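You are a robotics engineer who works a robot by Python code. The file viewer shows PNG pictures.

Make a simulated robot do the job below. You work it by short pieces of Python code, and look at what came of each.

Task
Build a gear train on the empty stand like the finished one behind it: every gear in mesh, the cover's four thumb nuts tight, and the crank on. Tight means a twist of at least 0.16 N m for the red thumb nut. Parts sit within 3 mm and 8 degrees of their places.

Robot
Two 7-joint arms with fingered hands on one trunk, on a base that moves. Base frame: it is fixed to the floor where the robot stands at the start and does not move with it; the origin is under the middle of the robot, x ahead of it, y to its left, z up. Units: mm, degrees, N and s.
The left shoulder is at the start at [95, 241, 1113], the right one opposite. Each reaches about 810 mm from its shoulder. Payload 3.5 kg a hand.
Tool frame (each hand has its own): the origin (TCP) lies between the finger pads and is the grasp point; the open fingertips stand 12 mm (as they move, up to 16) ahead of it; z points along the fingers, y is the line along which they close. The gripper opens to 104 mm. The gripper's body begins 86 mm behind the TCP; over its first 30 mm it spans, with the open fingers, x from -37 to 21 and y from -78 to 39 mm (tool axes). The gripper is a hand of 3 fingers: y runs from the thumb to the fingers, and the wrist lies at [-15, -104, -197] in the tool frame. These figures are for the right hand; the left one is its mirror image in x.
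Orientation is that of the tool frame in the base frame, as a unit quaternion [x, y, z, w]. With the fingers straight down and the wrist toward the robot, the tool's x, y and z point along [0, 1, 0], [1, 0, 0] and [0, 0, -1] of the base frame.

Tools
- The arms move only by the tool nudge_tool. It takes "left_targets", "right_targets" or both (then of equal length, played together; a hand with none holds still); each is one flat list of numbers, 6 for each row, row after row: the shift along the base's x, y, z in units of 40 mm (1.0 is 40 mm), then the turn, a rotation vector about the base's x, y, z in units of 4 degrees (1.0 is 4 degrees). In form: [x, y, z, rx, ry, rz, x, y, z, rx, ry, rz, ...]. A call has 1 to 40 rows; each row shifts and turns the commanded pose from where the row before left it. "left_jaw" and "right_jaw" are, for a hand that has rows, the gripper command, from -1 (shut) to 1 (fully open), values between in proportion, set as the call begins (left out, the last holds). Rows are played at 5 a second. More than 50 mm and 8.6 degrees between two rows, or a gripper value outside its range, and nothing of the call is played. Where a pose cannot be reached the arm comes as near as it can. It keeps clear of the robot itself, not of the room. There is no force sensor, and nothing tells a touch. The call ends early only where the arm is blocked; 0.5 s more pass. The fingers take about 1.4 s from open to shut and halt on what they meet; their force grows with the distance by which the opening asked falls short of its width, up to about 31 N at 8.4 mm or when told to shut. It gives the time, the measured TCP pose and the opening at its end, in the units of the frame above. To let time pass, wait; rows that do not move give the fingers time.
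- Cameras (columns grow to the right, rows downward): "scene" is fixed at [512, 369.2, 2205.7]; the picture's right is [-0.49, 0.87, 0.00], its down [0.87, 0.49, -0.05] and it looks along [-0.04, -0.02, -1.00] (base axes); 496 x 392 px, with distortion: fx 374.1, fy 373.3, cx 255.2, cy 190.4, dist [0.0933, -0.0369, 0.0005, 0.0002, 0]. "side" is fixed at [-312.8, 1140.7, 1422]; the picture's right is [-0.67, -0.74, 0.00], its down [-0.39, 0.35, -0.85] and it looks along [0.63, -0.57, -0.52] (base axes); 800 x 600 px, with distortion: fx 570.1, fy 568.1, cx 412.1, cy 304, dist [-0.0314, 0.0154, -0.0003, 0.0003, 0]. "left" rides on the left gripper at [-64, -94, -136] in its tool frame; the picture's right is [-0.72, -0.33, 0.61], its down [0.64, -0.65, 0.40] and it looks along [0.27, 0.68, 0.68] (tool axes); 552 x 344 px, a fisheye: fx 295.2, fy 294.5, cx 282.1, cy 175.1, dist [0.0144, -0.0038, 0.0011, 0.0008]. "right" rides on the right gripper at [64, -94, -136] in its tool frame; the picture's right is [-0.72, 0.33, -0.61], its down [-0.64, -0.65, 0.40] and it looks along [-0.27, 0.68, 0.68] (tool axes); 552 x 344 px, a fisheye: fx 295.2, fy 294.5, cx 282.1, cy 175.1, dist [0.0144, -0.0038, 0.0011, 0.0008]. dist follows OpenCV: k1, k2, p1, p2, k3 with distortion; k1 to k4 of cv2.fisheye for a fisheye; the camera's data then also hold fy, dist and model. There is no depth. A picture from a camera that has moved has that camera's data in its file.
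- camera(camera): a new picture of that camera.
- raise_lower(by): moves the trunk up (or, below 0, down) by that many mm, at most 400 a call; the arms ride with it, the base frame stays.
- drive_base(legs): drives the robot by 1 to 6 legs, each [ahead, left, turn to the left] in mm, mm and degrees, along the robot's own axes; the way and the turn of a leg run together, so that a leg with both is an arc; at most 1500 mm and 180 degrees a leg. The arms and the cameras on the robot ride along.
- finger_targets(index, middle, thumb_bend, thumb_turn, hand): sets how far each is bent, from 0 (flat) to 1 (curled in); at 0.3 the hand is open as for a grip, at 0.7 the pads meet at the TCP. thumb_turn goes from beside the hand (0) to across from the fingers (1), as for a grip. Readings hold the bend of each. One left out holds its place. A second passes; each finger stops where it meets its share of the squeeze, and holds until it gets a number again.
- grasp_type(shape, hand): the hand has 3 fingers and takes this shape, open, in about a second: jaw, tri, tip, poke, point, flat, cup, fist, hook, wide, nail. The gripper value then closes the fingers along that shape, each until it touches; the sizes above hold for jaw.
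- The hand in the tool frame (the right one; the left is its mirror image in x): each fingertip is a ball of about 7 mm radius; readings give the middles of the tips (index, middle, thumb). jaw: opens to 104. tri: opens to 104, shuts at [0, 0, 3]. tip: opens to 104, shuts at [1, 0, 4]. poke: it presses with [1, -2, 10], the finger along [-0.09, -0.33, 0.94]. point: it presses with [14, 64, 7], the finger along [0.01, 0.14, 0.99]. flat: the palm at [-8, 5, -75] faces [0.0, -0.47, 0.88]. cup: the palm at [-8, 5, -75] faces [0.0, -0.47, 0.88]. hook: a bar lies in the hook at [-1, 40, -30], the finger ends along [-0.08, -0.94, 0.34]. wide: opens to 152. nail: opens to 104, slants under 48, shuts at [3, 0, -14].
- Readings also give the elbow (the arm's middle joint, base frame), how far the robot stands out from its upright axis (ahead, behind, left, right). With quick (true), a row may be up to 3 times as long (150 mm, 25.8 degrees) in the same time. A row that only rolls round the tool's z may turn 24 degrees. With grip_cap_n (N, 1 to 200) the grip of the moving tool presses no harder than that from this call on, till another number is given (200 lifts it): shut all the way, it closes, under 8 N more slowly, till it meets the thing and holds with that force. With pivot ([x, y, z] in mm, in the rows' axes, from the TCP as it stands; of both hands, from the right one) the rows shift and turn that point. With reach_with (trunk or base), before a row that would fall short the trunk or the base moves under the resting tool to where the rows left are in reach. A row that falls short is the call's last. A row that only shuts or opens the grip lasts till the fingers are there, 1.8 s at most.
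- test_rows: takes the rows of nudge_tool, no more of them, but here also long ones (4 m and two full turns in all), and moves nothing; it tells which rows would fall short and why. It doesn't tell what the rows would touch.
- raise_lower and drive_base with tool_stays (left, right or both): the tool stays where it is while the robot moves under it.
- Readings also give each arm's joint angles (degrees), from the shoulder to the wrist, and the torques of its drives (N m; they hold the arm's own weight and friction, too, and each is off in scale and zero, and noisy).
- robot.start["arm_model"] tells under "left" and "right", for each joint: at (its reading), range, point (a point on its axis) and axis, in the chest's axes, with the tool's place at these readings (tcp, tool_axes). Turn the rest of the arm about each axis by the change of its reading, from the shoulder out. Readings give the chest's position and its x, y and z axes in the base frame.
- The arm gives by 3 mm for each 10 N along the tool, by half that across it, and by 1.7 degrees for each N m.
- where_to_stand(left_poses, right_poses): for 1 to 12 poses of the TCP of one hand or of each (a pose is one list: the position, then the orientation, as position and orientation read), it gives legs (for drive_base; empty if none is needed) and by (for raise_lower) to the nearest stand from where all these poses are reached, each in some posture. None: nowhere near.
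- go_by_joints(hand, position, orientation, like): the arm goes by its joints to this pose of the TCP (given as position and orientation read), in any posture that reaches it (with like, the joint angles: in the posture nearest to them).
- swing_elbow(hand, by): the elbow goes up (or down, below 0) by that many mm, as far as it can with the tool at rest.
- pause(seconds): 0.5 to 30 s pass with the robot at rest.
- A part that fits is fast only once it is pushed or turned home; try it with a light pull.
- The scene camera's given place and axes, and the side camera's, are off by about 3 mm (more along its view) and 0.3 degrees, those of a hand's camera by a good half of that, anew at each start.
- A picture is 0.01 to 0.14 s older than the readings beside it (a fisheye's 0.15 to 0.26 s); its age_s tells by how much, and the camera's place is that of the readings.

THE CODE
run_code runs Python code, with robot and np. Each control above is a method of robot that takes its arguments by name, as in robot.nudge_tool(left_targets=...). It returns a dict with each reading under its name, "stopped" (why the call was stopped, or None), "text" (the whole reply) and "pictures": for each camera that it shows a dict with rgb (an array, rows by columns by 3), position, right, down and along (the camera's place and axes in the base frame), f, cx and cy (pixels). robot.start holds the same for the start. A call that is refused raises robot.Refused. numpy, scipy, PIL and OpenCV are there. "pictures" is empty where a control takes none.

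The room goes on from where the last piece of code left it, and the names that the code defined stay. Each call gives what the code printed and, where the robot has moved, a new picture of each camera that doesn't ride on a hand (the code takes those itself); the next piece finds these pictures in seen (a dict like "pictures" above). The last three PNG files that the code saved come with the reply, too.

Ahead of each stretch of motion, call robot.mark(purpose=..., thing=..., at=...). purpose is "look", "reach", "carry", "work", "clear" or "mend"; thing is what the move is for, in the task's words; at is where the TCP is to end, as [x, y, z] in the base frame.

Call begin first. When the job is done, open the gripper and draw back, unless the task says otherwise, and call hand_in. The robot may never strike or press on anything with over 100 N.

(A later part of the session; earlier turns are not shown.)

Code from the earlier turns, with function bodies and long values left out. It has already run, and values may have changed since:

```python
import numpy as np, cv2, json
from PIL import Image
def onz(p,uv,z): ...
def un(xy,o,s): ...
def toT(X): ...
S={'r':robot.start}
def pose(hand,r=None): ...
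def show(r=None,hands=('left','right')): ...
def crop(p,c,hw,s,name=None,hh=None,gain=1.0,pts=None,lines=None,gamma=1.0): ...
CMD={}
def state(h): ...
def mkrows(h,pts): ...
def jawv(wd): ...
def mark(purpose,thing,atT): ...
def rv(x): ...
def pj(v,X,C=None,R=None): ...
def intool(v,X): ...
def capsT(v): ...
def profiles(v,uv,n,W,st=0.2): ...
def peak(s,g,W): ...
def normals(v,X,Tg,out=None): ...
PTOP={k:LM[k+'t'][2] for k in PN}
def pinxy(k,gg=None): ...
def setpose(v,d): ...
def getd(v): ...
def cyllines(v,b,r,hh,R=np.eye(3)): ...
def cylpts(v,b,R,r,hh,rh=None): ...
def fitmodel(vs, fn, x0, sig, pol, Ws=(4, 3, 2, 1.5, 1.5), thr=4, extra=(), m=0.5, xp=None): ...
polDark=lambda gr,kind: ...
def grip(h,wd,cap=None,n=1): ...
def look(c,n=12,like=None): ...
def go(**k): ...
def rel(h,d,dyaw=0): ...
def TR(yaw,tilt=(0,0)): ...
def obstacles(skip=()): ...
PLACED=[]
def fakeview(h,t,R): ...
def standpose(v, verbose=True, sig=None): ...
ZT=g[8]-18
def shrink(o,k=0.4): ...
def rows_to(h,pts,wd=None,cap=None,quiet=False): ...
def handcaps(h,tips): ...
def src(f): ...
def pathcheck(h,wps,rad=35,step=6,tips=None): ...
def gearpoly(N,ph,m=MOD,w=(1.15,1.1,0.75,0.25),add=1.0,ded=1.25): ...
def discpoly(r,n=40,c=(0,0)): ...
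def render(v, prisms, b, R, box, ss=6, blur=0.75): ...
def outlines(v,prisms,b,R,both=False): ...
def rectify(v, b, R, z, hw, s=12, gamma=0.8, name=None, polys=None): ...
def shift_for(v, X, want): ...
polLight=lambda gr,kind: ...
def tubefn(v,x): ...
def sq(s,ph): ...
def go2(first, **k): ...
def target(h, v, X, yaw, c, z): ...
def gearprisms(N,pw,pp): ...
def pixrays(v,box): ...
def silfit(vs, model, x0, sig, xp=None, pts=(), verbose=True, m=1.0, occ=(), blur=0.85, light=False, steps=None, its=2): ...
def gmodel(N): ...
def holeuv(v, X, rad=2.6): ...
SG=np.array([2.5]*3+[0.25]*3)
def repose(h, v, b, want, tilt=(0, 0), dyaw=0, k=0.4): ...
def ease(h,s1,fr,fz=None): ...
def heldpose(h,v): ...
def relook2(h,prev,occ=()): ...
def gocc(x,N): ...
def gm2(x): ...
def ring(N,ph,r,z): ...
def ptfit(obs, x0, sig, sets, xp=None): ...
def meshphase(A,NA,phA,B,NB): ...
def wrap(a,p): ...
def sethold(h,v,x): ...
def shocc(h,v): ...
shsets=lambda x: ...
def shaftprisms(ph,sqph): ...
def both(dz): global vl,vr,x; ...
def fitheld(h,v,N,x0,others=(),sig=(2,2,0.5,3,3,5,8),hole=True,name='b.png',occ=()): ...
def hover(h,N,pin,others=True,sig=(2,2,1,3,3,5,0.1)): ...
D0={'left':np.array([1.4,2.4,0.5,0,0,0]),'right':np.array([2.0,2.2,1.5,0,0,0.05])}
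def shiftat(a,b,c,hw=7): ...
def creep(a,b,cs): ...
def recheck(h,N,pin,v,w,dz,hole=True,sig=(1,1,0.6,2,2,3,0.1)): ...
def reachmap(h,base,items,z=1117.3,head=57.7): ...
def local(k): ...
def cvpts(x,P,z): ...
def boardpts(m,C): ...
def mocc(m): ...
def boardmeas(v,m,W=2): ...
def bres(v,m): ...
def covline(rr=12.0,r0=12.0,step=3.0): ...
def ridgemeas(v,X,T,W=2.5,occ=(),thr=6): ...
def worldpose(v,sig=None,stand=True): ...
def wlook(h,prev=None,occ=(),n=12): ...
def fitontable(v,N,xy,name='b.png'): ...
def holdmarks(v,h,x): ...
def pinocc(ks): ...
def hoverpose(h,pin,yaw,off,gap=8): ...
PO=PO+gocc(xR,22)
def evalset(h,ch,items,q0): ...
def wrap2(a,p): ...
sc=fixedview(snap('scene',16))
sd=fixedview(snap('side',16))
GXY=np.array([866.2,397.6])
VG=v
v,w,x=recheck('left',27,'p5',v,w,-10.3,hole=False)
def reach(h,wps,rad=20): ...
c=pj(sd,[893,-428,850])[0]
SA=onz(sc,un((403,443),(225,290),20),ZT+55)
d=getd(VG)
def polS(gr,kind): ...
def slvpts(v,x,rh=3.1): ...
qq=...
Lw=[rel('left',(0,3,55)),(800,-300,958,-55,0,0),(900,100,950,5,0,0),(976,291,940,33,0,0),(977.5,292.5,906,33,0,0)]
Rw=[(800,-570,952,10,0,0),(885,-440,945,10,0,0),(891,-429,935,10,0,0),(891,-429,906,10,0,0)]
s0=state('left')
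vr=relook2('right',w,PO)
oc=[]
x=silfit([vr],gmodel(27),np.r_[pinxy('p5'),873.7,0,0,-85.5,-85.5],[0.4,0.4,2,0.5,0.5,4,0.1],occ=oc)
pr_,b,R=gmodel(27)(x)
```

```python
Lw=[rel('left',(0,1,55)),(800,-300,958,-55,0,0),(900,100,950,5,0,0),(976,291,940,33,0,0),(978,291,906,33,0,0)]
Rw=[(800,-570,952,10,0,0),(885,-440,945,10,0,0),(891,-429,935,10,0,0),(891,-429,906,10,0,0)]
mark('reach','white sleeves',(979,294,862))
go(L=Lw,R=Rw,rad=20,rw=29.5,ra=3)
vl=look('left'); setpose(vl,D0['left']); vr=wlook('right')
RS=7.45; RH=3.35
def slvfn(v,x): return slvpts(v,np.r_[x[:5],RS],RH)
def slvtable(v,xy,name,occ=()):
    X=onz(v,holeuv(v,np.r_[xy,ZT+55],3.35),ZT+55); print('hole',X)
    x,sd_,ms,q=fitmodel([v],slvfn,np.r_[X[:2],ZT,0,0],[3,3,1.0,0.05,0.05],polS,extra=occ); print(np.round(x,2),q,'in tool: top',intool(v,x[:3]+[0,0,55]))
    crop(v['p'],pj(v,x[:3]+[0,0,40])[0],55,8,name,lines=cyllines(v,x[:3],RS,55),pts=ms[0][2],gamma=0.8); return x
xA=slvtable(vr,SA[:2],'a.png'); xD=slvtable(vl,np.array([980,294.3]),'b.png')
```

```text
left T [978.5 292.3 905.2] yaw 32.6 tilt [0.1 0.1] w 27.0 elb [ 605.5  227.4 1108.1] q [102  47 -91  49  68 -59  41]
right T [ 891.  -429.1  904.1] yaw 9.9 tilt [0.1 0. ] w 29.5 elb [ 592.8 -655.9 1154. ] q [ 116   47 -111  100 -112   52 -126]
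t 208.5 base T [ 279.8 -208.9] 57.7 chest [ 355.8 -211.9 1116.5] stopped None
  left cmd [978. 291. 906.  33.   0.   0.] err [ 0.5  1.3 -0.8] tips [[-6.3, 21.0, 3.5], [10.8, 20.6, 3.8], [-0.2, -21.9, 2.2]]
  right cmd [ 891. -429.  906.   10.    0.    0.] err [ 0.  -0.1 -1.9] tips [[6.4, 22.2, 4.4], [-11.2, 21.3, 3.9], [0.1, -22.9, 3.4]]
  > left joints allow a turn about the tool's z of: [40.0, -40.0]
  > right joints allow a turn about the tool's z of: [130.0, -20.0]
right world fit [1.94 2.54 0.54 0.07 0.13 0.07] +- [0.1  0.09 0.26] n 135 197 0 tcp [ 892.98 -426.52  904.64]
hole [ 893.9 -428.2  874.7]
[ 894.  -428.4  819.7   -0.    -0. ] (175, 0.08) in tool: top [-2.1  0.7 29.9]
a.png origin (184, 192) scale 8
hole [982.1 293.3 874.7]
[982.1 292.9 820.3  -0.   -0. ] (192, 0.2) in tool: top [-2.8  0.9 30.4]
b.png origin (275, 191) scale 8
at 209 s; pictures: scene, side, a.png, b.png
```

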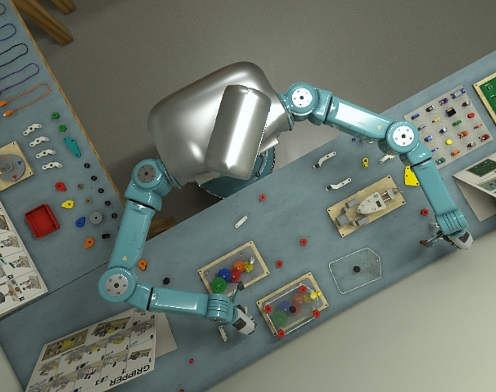

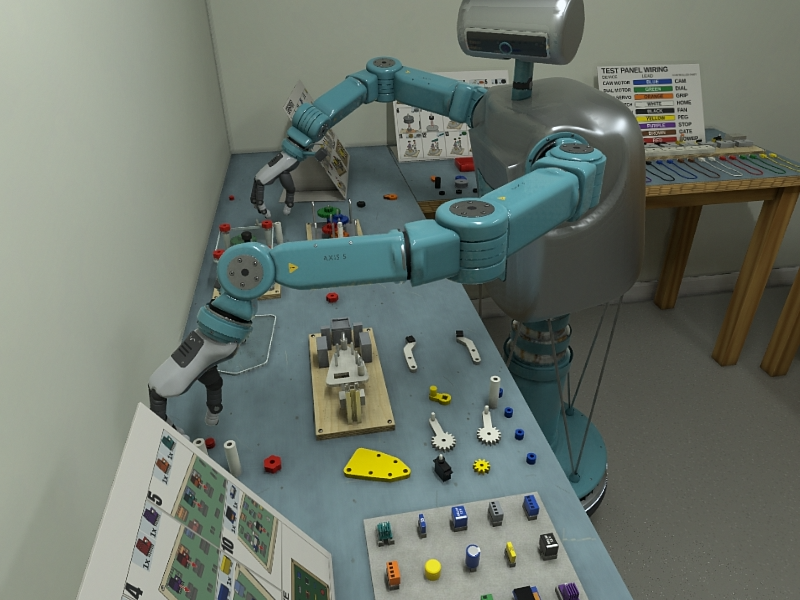

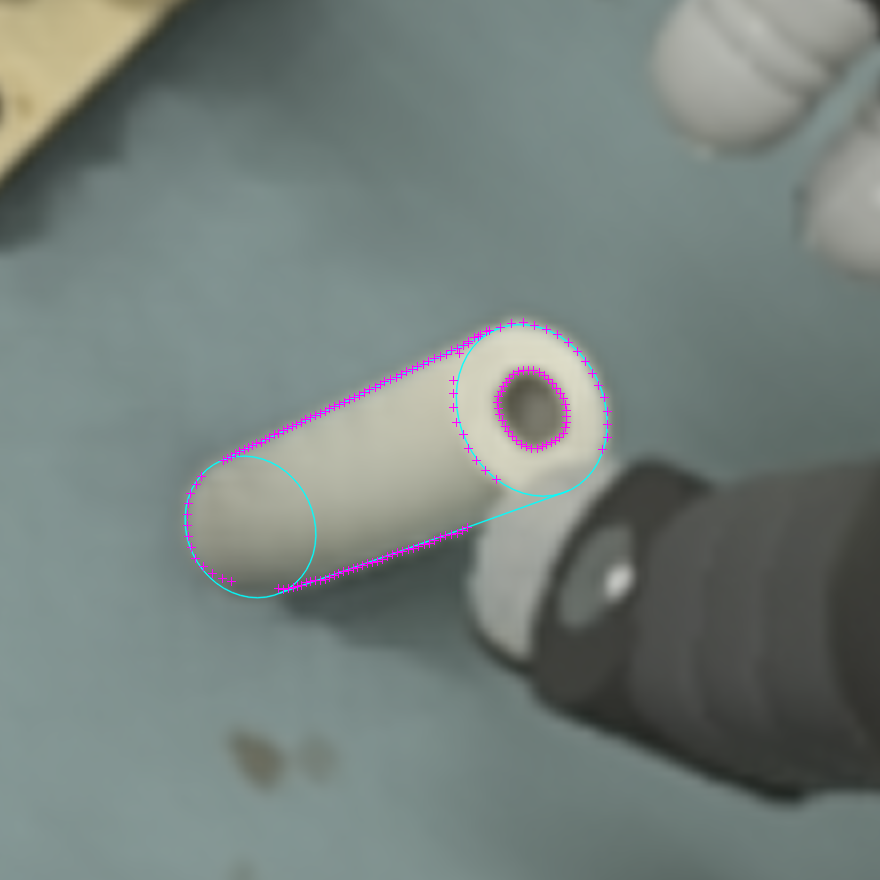

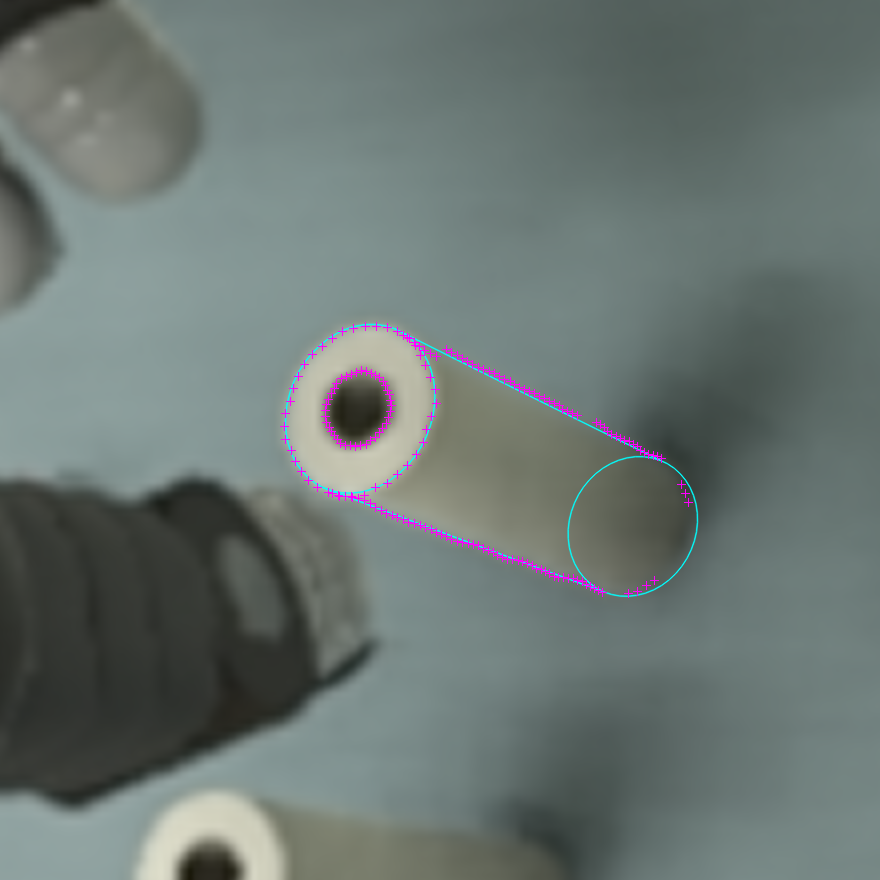

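```python
def both(PL,PR,lw=None,rw=None,cap=None):
    a={}; e={}
    for h,P in (('left',PL),('right',PR)):
        if P is not None: a[h+'_targets'],e[h]=mkrows(h,np.array(P,float))
    t=robot.test_rows(**a)
    if 'every row is in reach' not in t['text']: print('NOT MOVED',t['text']); raise RuntimeError('reach')
    if lw is not None: a['left_jaw']=jawv(lw)
    if rw is not None: a['right_jaw']=jawv(rw)
    if cap is not None: a['grip_cap_n']=cap
    r=robot.nudge_tool(**a); S['r']=r; CMD.update(e)
    if r['stopped']: print('STOPPED',r['stopped'])
    show(r,tuple(e))
    for h in e: print(' ',h,'cmd',state(h),'err',toT(pose(h)[0])-CMD[h][0],'tips',r[h+'_fingertips'])
    return r
sl=np.array(target('left',vl,xD,33,(2.5,1.0),xD[2]+55-6)); sr=np.array(target('right',vr,xA,10,(-2.5,1.0),xA[2]+55-6)); print(sl,sr)
fr=[0.45,0.9,1,1,1,1]; fz=[0.12,0.36,0.62,0.84,0.96,1]
both(ease('left',sl,fr,fz),ease('right',sr,fr,fz))
vl=look('left'); setpose(vl,D0['left']); vr=wlook('right',vr)
xA=slvtable(vr,xA[:2],'a.png'); xD=slvtable(vl,xD[:2],'b.png')
```

```text
[980.7 286.6 869.6  33.    0.    0. ] [ 890.5 -428.5  870.1   10.     0.     0. ]
left T [981.2 287.  867.9] yaw 32.6 tilt [0.1 0.1] w 27.0 elb [ 609.2  223.9 1096.4] q [ 99  46 -94  47  68 -54  44]
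right T [ 890.2 -428.6  869.3] yaw 9.9 tilt [0.1 0. ] w 29.5 elb [ 598.5 -654.2 1142.7] q [ 112   46 -112  100 -117   49 -123]
t 210.2 base T [ 279.8 -208.9] 57.7 chest [ 355.5 -211.8 1116.9] stopped None
  left cmd [980.7 286.6 869.6  33.    0.    0. ] err [ 0.4  0.4 -1.7] tips [[-6.3, 21.0, 3.5], [10.8, 20.6, 3.8], [-0.2, -21.9, 2.2]]
  right cmd [ 890.5 -428.5  870.1   10.     0.     0. ] err [-0.3 -0.1 -0.8] tips [[6.4, 22.2, 4.4], [-11.2, 21.3, 3.9], [0.1, -22.9, 3.4]]
right world fit [ 2.09  2.59 -0.18 -0.19 -0.01 -0.08] +- [0.05 0.11 0.23] n 115 177 0 tcp [ 892.29 -426.06  869.12]
hole [ 893.9 -428.   874.7]
[ 894.3 -428.3  819.2   -0.1   -0. ] (170, 0.16) in tool: top [-2.6  1.6 -5.1]
a.png origin (213, 180) scale 8
hole [981.8 293.6 874.7]
[981.7 292.6 820.9  -0.   -0.1] (153, 0.22) in tool: top [ 3.2  1.  -7.5]
b.png origin (238, 183) scale 8
at 210 s; pictures: scene, side, a.png, b.png
```

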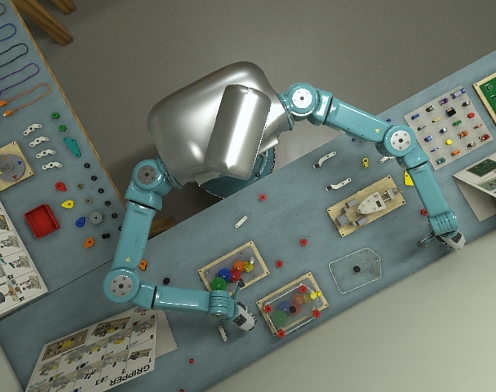

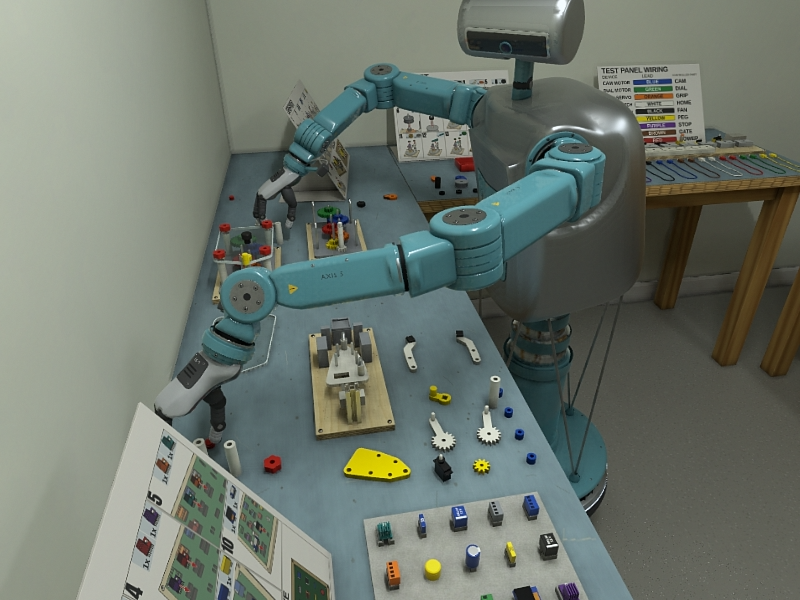

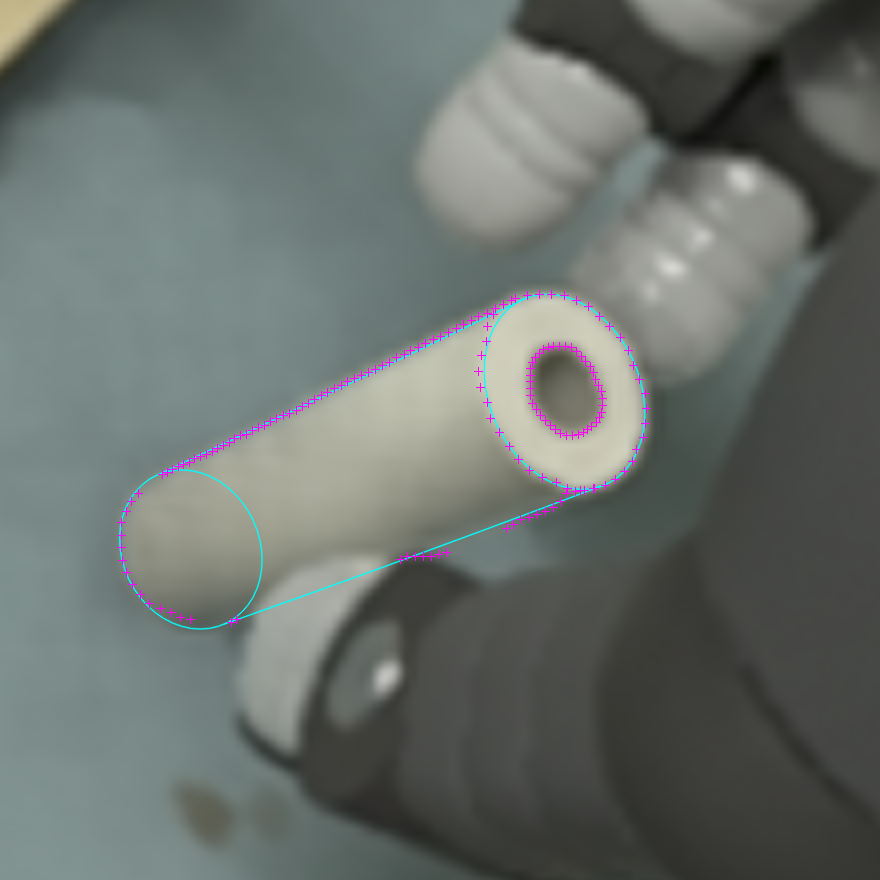

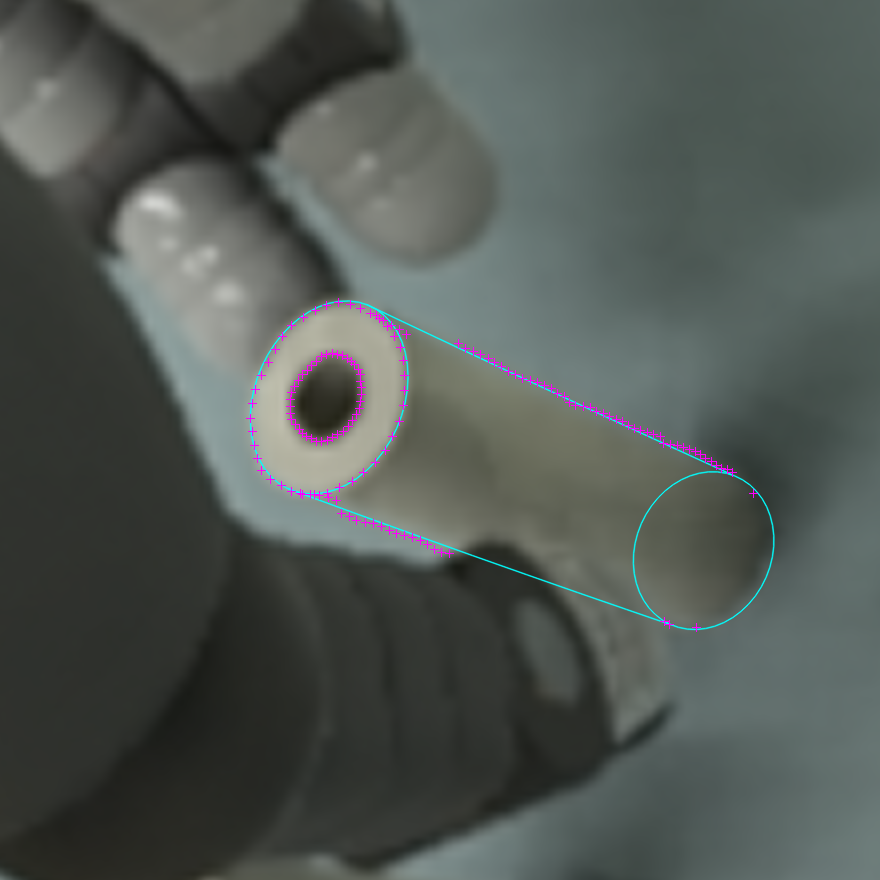

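```python
r=both([state('left')]*3,[state('right')]*3,lw=-10,rw=-10,cap=8)
vl=look('left'); setpose(vl,D0['left']); vr=wlook('right',vr)
def slvheld(h,v,x0,others=(),sig=(2,2,0.5,3,3),name='b.png',occ=(),xp=None):
    x,sd_,ms,q=fitmodel([v,*others],slvfn,np.array(x0[:5],float),sig,polS,extra=occ,xp=xp); R=rv([x[3],x[4],0])
    with np.printoptions(precision=2): print('sleeve',x,'+-',sd_,q,[len(m[1]) for m in ms],'| in tool: bottom',intool(v,x[:3]),'top',intool(v,x[:3]+55*R[:,2]))
    ims=[crop(m[0]['p'],pj(m[0],x[:3]+R[:,2]*(30 if m[0] is v else 15))[0],50,8,None,lines=cyllines(m[0],x[:3],RS,55,R),pts=m[2] if len(m[2]) else None,gamma=0.8) for m in ms]
    Image.fromarray(np.hstack(ims)).save(name); sethold(h,v,np.r_[x,0]); return x
xA=slvheld('right',vr,xA,name='a.png'); xD=slvheld('left',vl,xD,name='b.png')
```

```text
left T [981.3 287.1 867.5] yaw 32.6 tilt [0.1 0.1] w 4.3 elb [ 609.2  223.9 1096.4] q [ 99  46 -94  47  68 -54  44]
right T [ 890.1 -428.5  869.2] yaw 9.9 tilt [0.1 0. ] w 8.0 elb [ 598.5 -654.2 1142.7] q [ 112   46 -112  100 -117   49 -123]
t 212.0 base T [ 279.8 -208.9] 57.7 chest [ 355.6 -211.8 1116.9] stopped None
  left cmd [980.7 286.6 869.6  33.    0.    0. ] err [ 0.5  0.5 -2.1] tips [[-6.9, 7.4, 3.1], [11.1, 10.9, 4.3], [-0.8, -10.9, 3.6]]
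  right cmd [ 890.5 -428.5  870.1   10.     0.     0. ] err [-0.5  0.1 -0.9] tips [[6.6, 7.1, 2.9], [-10.7, 10.2, 3.5], [0.0, -11.6, 3.1]]
right world fit [ 2.    2.78 -0.9  -0.16  0.01 -0.08] +- [0.06 0.1  0.23] n 119 173 0 tcp [ 892.09 -425.7   868.3 ]
sleeve [ 892.12 -426.39  819.65    5.29    1.13] +- [0.26 0.12 0.44 0.14 0.25] (125, 0.14) [125] | in tool: bottom [-0.66 -0.03 48.65] top [-5.87  0.11 -6.1 ]
sleeve [982.71 292.72 821.01  -0.71  -2.76] +- [0.17 0.32 0.46 0.26 0.17] (89, 0.15) [89] | in tool: bottom [ 2.63  1.81 47.  ] top [ 4.74 -0.05 -7.93]
at 212 s; pictures: scene, side, a.png, b.png
```

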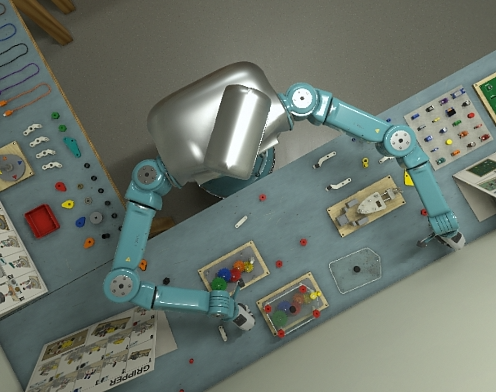

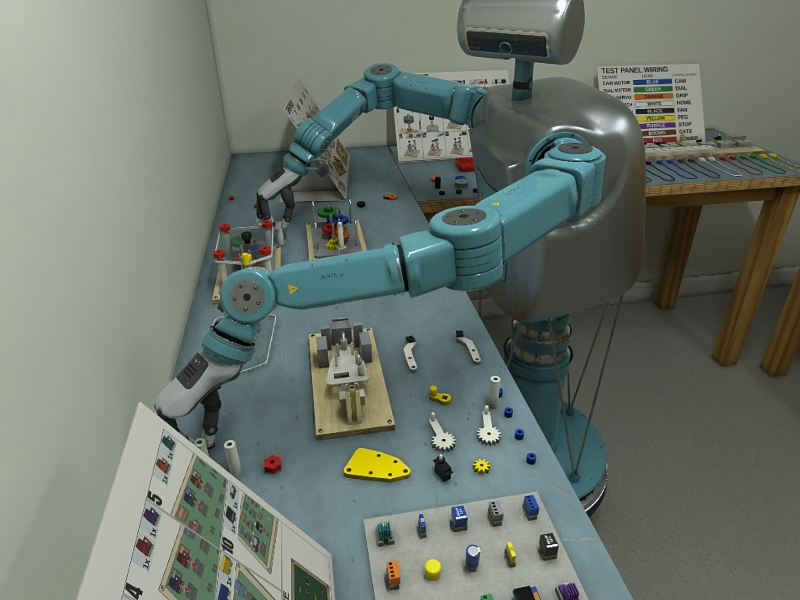

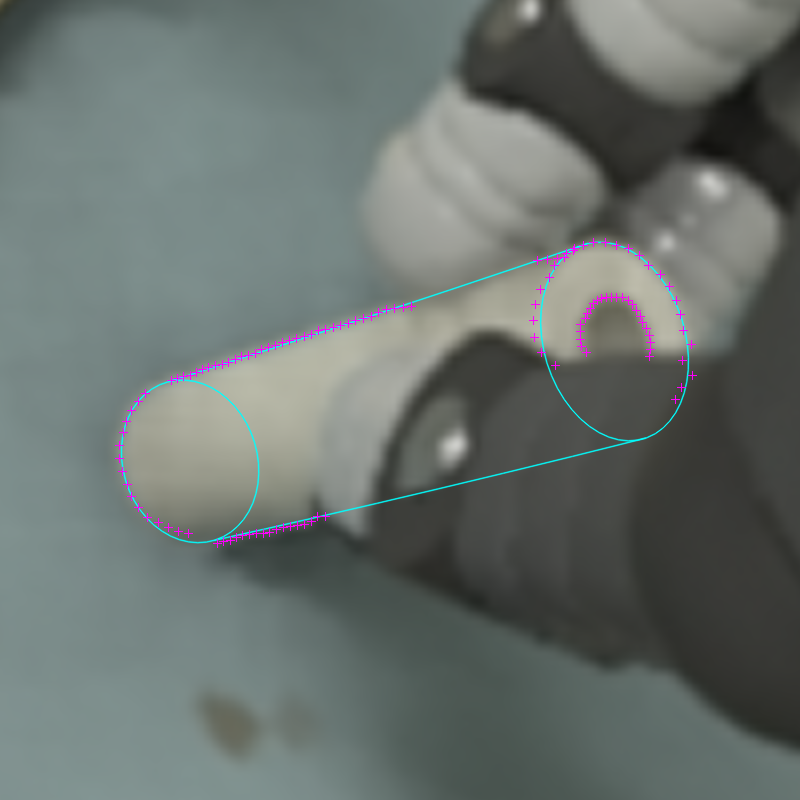

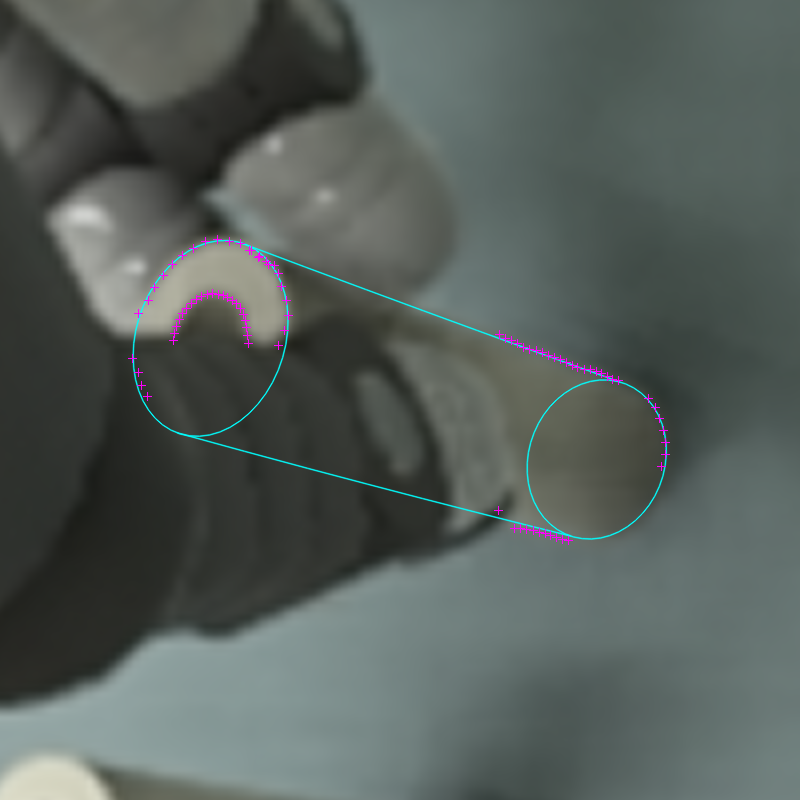

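```python
for P in ((815,-195,975,-68),(790,-260,980,-70),(770,-290,980,-70),(780,-290,980,-80),(790,-300,980,-90),(800,-280,980,-90)):
    f=fakeview('left',P[:3],TR(P[3])); f['p']=dict(f['p']); X=np.array([np.r_[pinxy('s3'),z] for z in (880,903,915,940)])
    print(P,np.round(pj(f,X)).tolist(),np.round(f['C']),[np.round(intool(f,f['C']+(X[2]-f['C'])*t)) for t in (0.4,0.55)])
```

```text
(815, -195, 975, -68) [[326.0, 52.0], [317.0, 42.0], [312.0, 36.0], [301.0, 23.0]] [ 718. -132. 1112.] [array([-86.,  48., -58.]), array([-94., 102., -29.])]
(790, -260, 980, -70) [[313.0, 96.0], [303.0, 85.0], [298.0, 79.0], [285.0, 67.0]] [ 695. -193. 1117.] [array([-64.,  29., -56.]), array([-63.,  75., -26.])]
(770, -290, 980, -70) [[303.0, 119.0], [292.0, 109.0], [286.0, 103.0], [273.0, 91.0]] [ 675. -223. 1117.] [array([-53.,  20., -56.]), array([-47.,  63., -26.])]
(780, -290, 980, -80) [[289.0, 131.0], [278.0, 122.0], [272.0, 117.0], [258.0, 105.0]] [ 698. -208. 1117.] [array([-43.,  20., -56.]), array([-34.,  64., -26.])]
(790, -300, 980, -90) [[279.0, 149.0], [267.0, 140.0], [260.0, 135.0], [246.0, 125.0]] [ 723. -205. 1117.] [array([-34.,  16., -56.]), array([-21.,  57., -26.])]
(800, -280, 980, -90) [[279.0, 135.0], [268.0, 126.0], [262.0, 121.0], [248.0, 110.0]] [ 733. -185. 1117.] [array([-38.,  24., -56.]), array([-27.,  68., -26.])]
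at 212 s; pictures: none, as the robot has not moved
```

```python
def levelpose(h,v,x,B,dyaw,off=(0,0,0)):
    # command that puts the part's bottom at B, upright, turned by dyaw from now
    s=repose(h,v,x[:3],B,tilt=(-x[3],-x[4]),dyaw=dyaw,k=0); s[:3]-=np.array(off); return s
hr=levelpose('right',vr,xA,np.r_[pinxy('s3'),PTOP['s3']+13],5); print(hr)
Rw=[rel('right',(0,0,70)),(hr[0]+25,hr[1]+15,hr[2]+14,*hr[3:]),hr]
Lw=[rel('left',(0,0,70)),(900,120,975,0,0,0),(810,-170,982,-58,0,0),(780,-275,980,-70,0,0)]
mark('carry','white sleeve',np.r_[pinxy('s3'),895])
go(L=Lw,R=Rw,rad=25,v=38,ra=3.5,rb=3)
def socc(x): return [(x[:3],x[:3]+55*rv([x[3],x[4],0])[:,2],RS+1)]
def lookheld(h,prev=None,extra=()):
    v=look(h); setpose(v,getd(prev) if prev is not None else D0[h]); oc=[]
    if HOLD.get(h): oc=socc(heldpose(h,v))
    v['occ']=PO+oc+list(extra); standpose(v,sig=SG); return v
HOLD={'left':'slv','right':'slv'}
vr=lookheld('right'); x=heldpose('right',vr); vl=lookheld('left',extra=socc(x))
print(x); xA=slvheld('right',vr,x,others=[vl],sig=(2,2,1,3,3),occ=socc(heldpose('left',vl))); print('pin-part',pinxy('s3')-xA[:2],xA[2]-PTOP['s3'])
Image.fromarray(np.vstack([vl['p']['rgb'],vr['p']['rgb']])).save('a.png')
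```

```text
[ 803.  -479.6  966.1   15.    -5.2   -1.6]
left T [ 779.8 -274.2  978. ] yaw -69.9 tilt [ 0.1 -0.1] w 3.7 elb [ 670.1   93.3 1147.7] q [108  18 -86  95  91 -59   9]
right T [ 802.9 -479.7  965.5] yaw 14.9 tilt [-5.2 -1.4] w 8.2 elb [ 515.4 -712.1 1170.9] q [ 127   65 -110  121 -109   63 -134]
t 216.7 base T [ 279.8 -208.9] 57.7 chest [ 355.1 -211.8 1119.1] stopped None
  left cmd [ 780. -275.  980.  -70.    0.    0.] err [-0.2  0.8 -2. ] tips [[-6.2, 6.8, 3.5], [10.9, 10.8, 5.9], [-0.1, -10.1, 2.8]]
  right cmd [ 803.  -479.6  966.1   15.    -5.2   -1.6] err [-0.2 -0.1 -0.6] tips [[6.2, 5.8, 3.5], [-10.7, 10.2, 3.5], [0.5, -11.9, 2.3]]
  > left joints allow a turn about the tool's z of: [90.0, -140.0]
  > right joints allow a turn about the tool's z of: [330.0, -20.0]
right stand fit [ 2.18  2.77 -1.3  -0.08  0.14  0.13] +- [0.18 0.15 0.17] n 368 med 0.15 tcp [ 805.05 -476.94  964.2 ]
left stand fit [ 1.76  2.01 -0.02  0.02  0.05 -0.09] +- [0.21 0.21 0.43] n 442 med 0.13 tcp [ 781.51 -272.15  977.98]
[ 806.2 -482.   915.8   -0.     0.3    5.2    5.2]
sleeve [ 804.3  -484.07  916.94   -2.68    1.08] +- [0.11 0.09 0.1  0.13 0.17] (278, 0.24) [121, 157] | in tool: bottom [-2.23 -2.45 47.69] top [-5.18 -0.93 -7.21]
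pin-part [1.7 2.3] 14.004691523518204
at 217 s; pictures: scene, side, b.png, a.png
```

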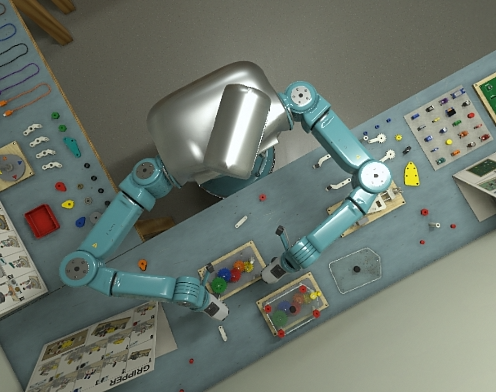

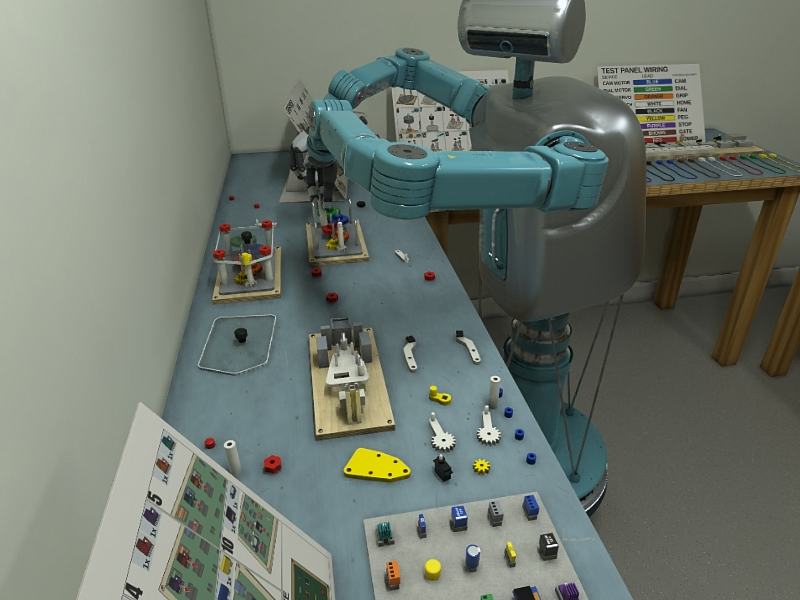

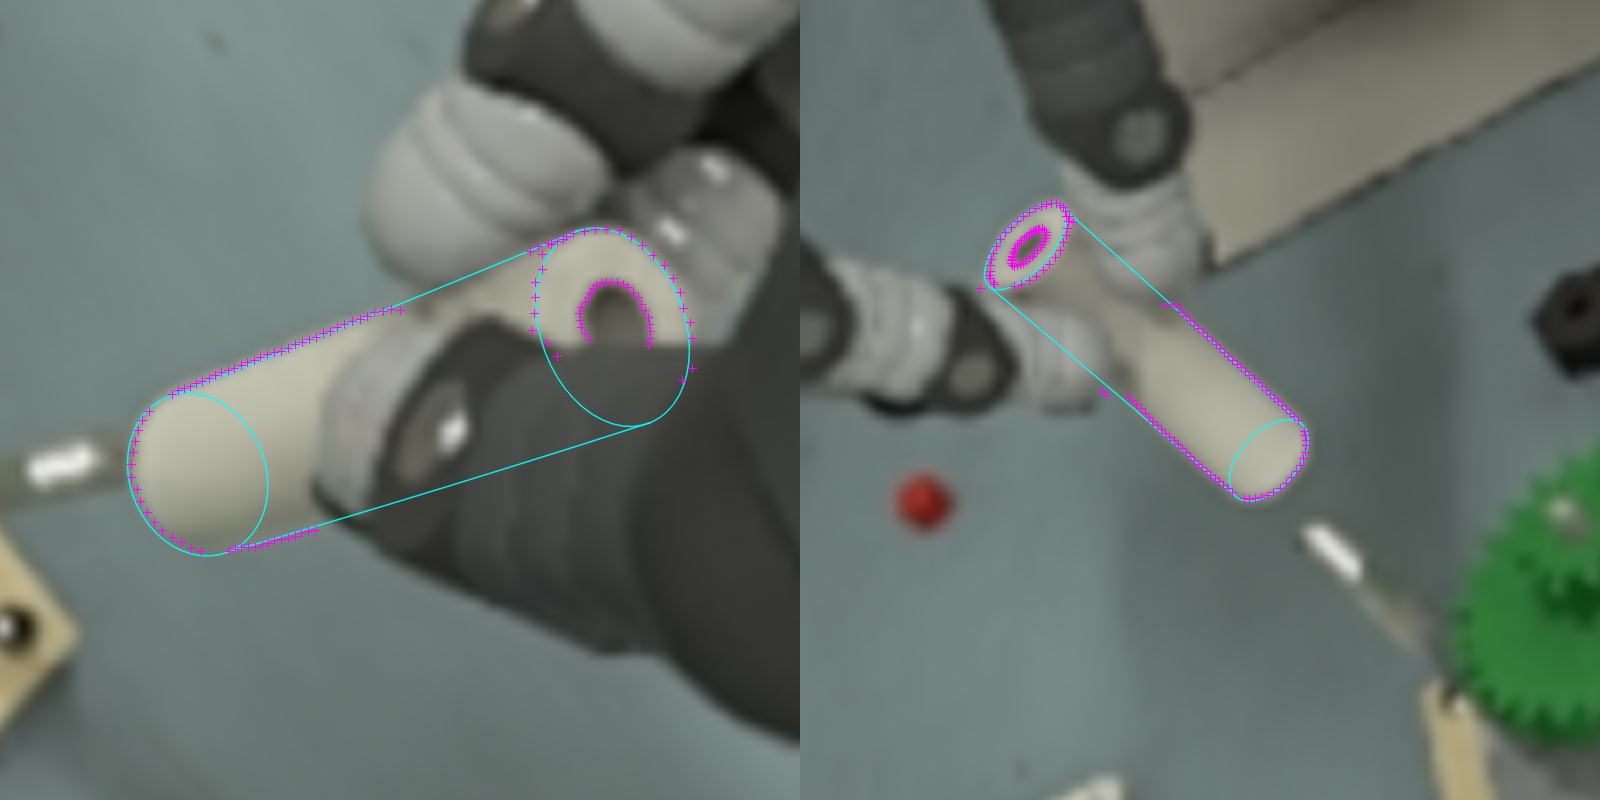

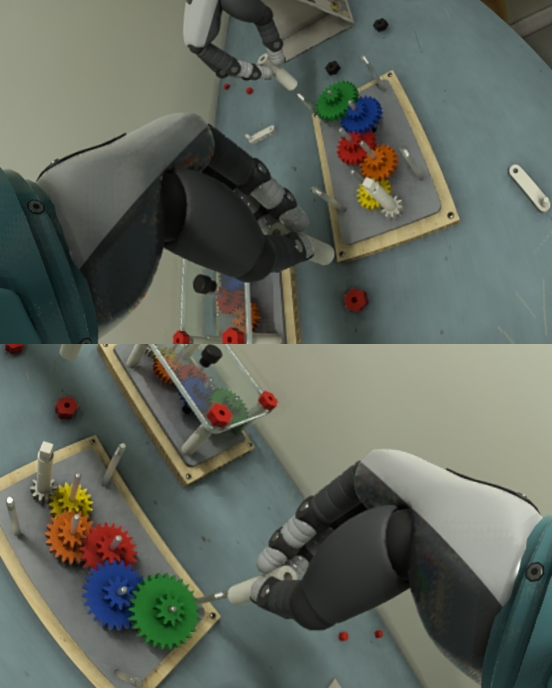

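```python
def slvcheck(h,pin,v,w,sig=(1.5,1.5,1,2,2)):
    o='left' if h=='right' else 'right'
    v=lookheld(h,v); x=heldpose(h,v); print('by hand pose',np.round(pinxy(pin)-x[:2],2),np.round(x[2:5],1)); ws=[]; oc=[]
    if w is not None:
        w=lookheld(o,w,extra=socc(x)); ws=[w]
        if HOLD.get(o): oc=socc(heldpose(o,w))
    x=slvheld(h,v,x,others=ws,sig=sig,occ=oc); R=rv([x[3],x[4],0]); k=max(0,PTOP[pin]-x[2])
    ims=[crop(u['p'],pj(u,np.r_[pinxy(pin),PTOP[pin]])[0],25,14,None,lines=cyllines(u,x[:3],RS,55,R)+[(L,(255,0,255)) for L in cyllines(u,np.r_[pinxy(pin),870],2.5,PTOP[pin]-870)],gamma=0.8) for u in [v]+ws]
    Image.fromarray(np.hstack(ims)).save('a.png')
    print('pin-part',np.round(pinxy(pin)-x[:2],2),'gap %.1f'%(x[2]-PTOP[pin])); return v,w,x
s1=repose('right',vr,xA[:3],np.r_[pinxy('s3'),PTOP['s3']+3],tilt=(-xA[3],-xA[4])); print(s1)
rows_to('right',ease('right',s1,[0.4,0.8,1,1,1],[0.2,0.5,0.8,0.95,1]))
vr,vl,xA=slvcheck('right','s3',vr,vl)
```

```text
[ 803.6 -479.9  955.4   14.9   -2.5   -2.7]
right T [ 803.1 -479.6  955. ] yaw 14.9 tilt [-2.5 -2.8] w 8.2 elb [ 506.4 -718.9 1160.7] q [ 125   67 -110  122 -112   59 -133]
t 217.8 base T [ 279.8 -208.9] 57.7 chest [ 355.1 -211.8 1119. ] stopped None
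  right cmd [ 803.6 -479.9  955.4   14.9   -2.5   -2.7] err [-0.5  0.3 -0.4] tips [[6.2, 5.8, 3.5], [-10.7, 10.2, 3.5], [0.5, -11.9, 2.3]]
right stand fit [ 2.57  2.66  0.25 -0.04  0.05  0.05] +- [0.2  0.18 0.18] n 321 med 0.13 tcp [ 805.69 -476.9   955.25]
by hand pose [-0.2 -0. ] [907.7   0.   -0.5]
left stand fit [ 1.34  2.08 -0.12  0.06  0.   -0.04] +- [0.22 0.21 0.45] n 436 med 0.13 tcp [ 781.3  -271.84  977.88]
sleeve [ 806.84 -481.61  907.39    0.35   -0.63] +- [0.1  0.08 0.09 0.12 0.15] (285, 0.19) [120, 165] | in tool: bottom [-2.19 -1.81 48.01] top [-5.42 -0.52 -6.88]
pin-part [-0.8 -0.2] gap 4.5
at 218 s; pictures: scene, side, b.png, a.png
```

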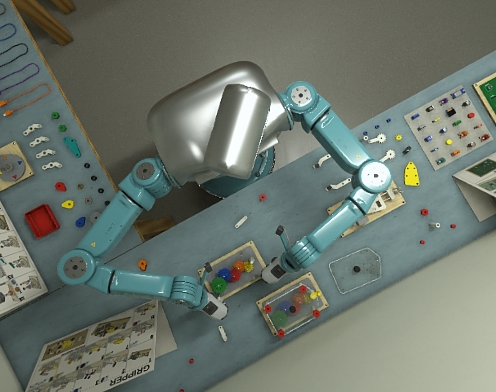

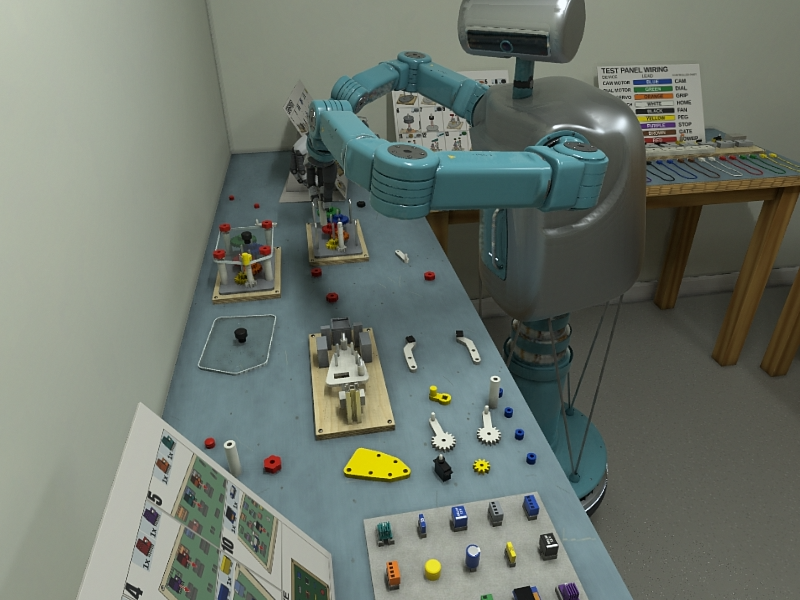

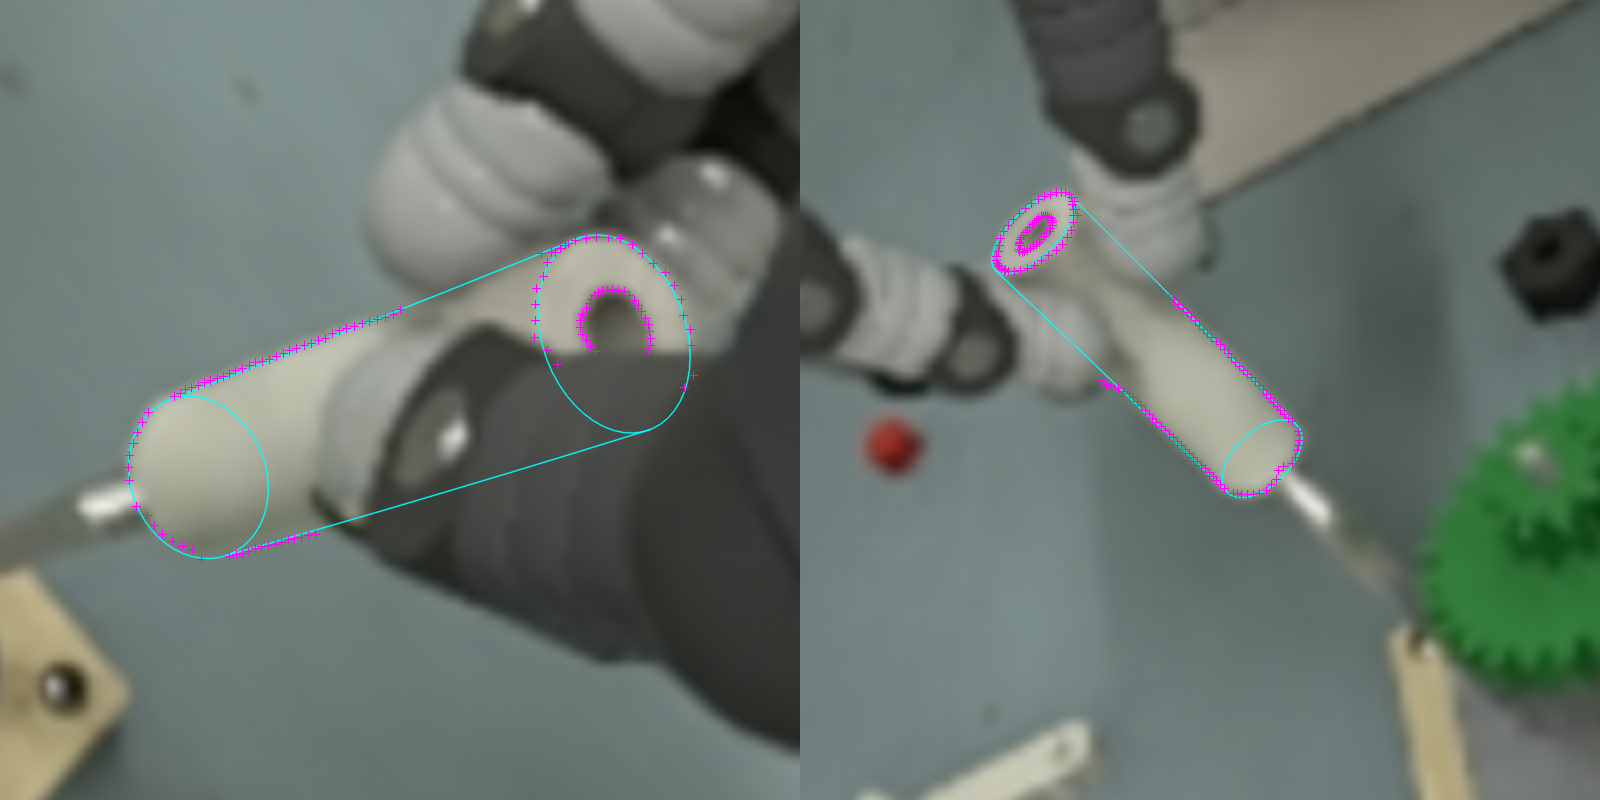

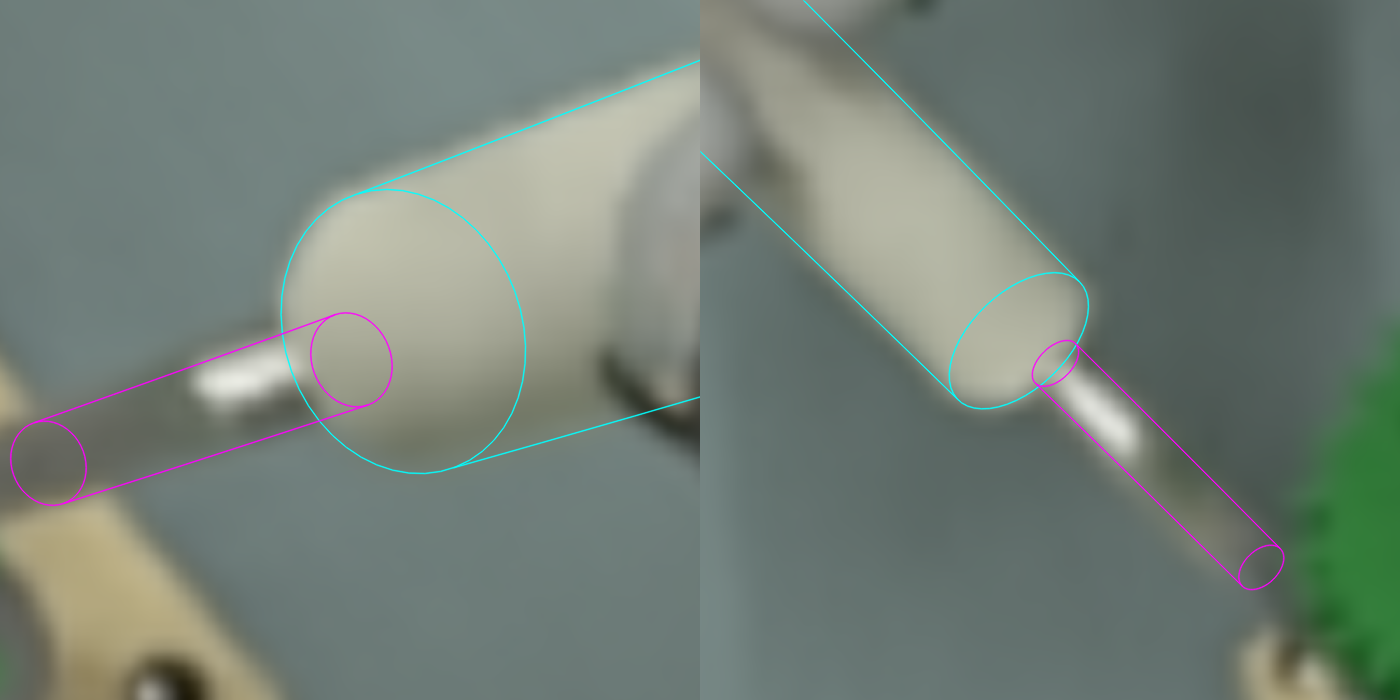

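```python
s0=state('right'); o=shrink(pinxy('s3')-xA[:2])
rows_to('right',[s0+[o[0],o[1],-z,0,0,0] for z in (1.5,3.3,5,6.8,9,11.5,13.5)])
vr,vl,xA=slvcheck('right','s3',vr,vl)
```

```text
right T [ 803.4 -479.1  940.5] yaw 14.9 tilt [-2.4 -2.7] w 8.2 elb [ 513.1 -720.5 1155.5] q [ 124   67 -111  123 -114   58 -132]
t 219.5 base T [ 279.8 -208.9] 57.7 chest [ 355.1 -211.9 1119. ] stopped None
  right cmd [ 803.2 -480.   941.9   14.9   -2.5   -2.7] err [ 0.3  0.9 -1.4] tips [[6.2, 5.8, 3.5], [-10.7, 10.2, 3.5], [0.5, -11.9, 2.3]]
right stand fit [ 2.55  1.97  1.8  -0.14 -0.01  0.11] +- [0.19 0.17 0.17] n 308 med 0.14 tcp [ 805.99 -477.15  942.3 ]
by hand pose [-1.1  0.1] [894.5   0.3  -0.5]
left stand fit [ 1.43  2.13 -0.1   0.07  0.01 -0.02] +- [0.21 0.21 0.44] n 431 med 0.13 tcp [ 781.3  -271.84  977.9 ]
sleeve [ 807.1  -481.83  894.56    0.35   -0.73] +- [0.1  0.08 0.1  0.11 0.15] (280, 0.22) [120, 160] | in tool: bottom [-2.14 -1.76 47.9 ] top [-5.35 -0.66 -6.99]
pin-part [-1.1  0. ] gap -8.4
at 219 s; pictures: scene, side, b.png, a.png
```

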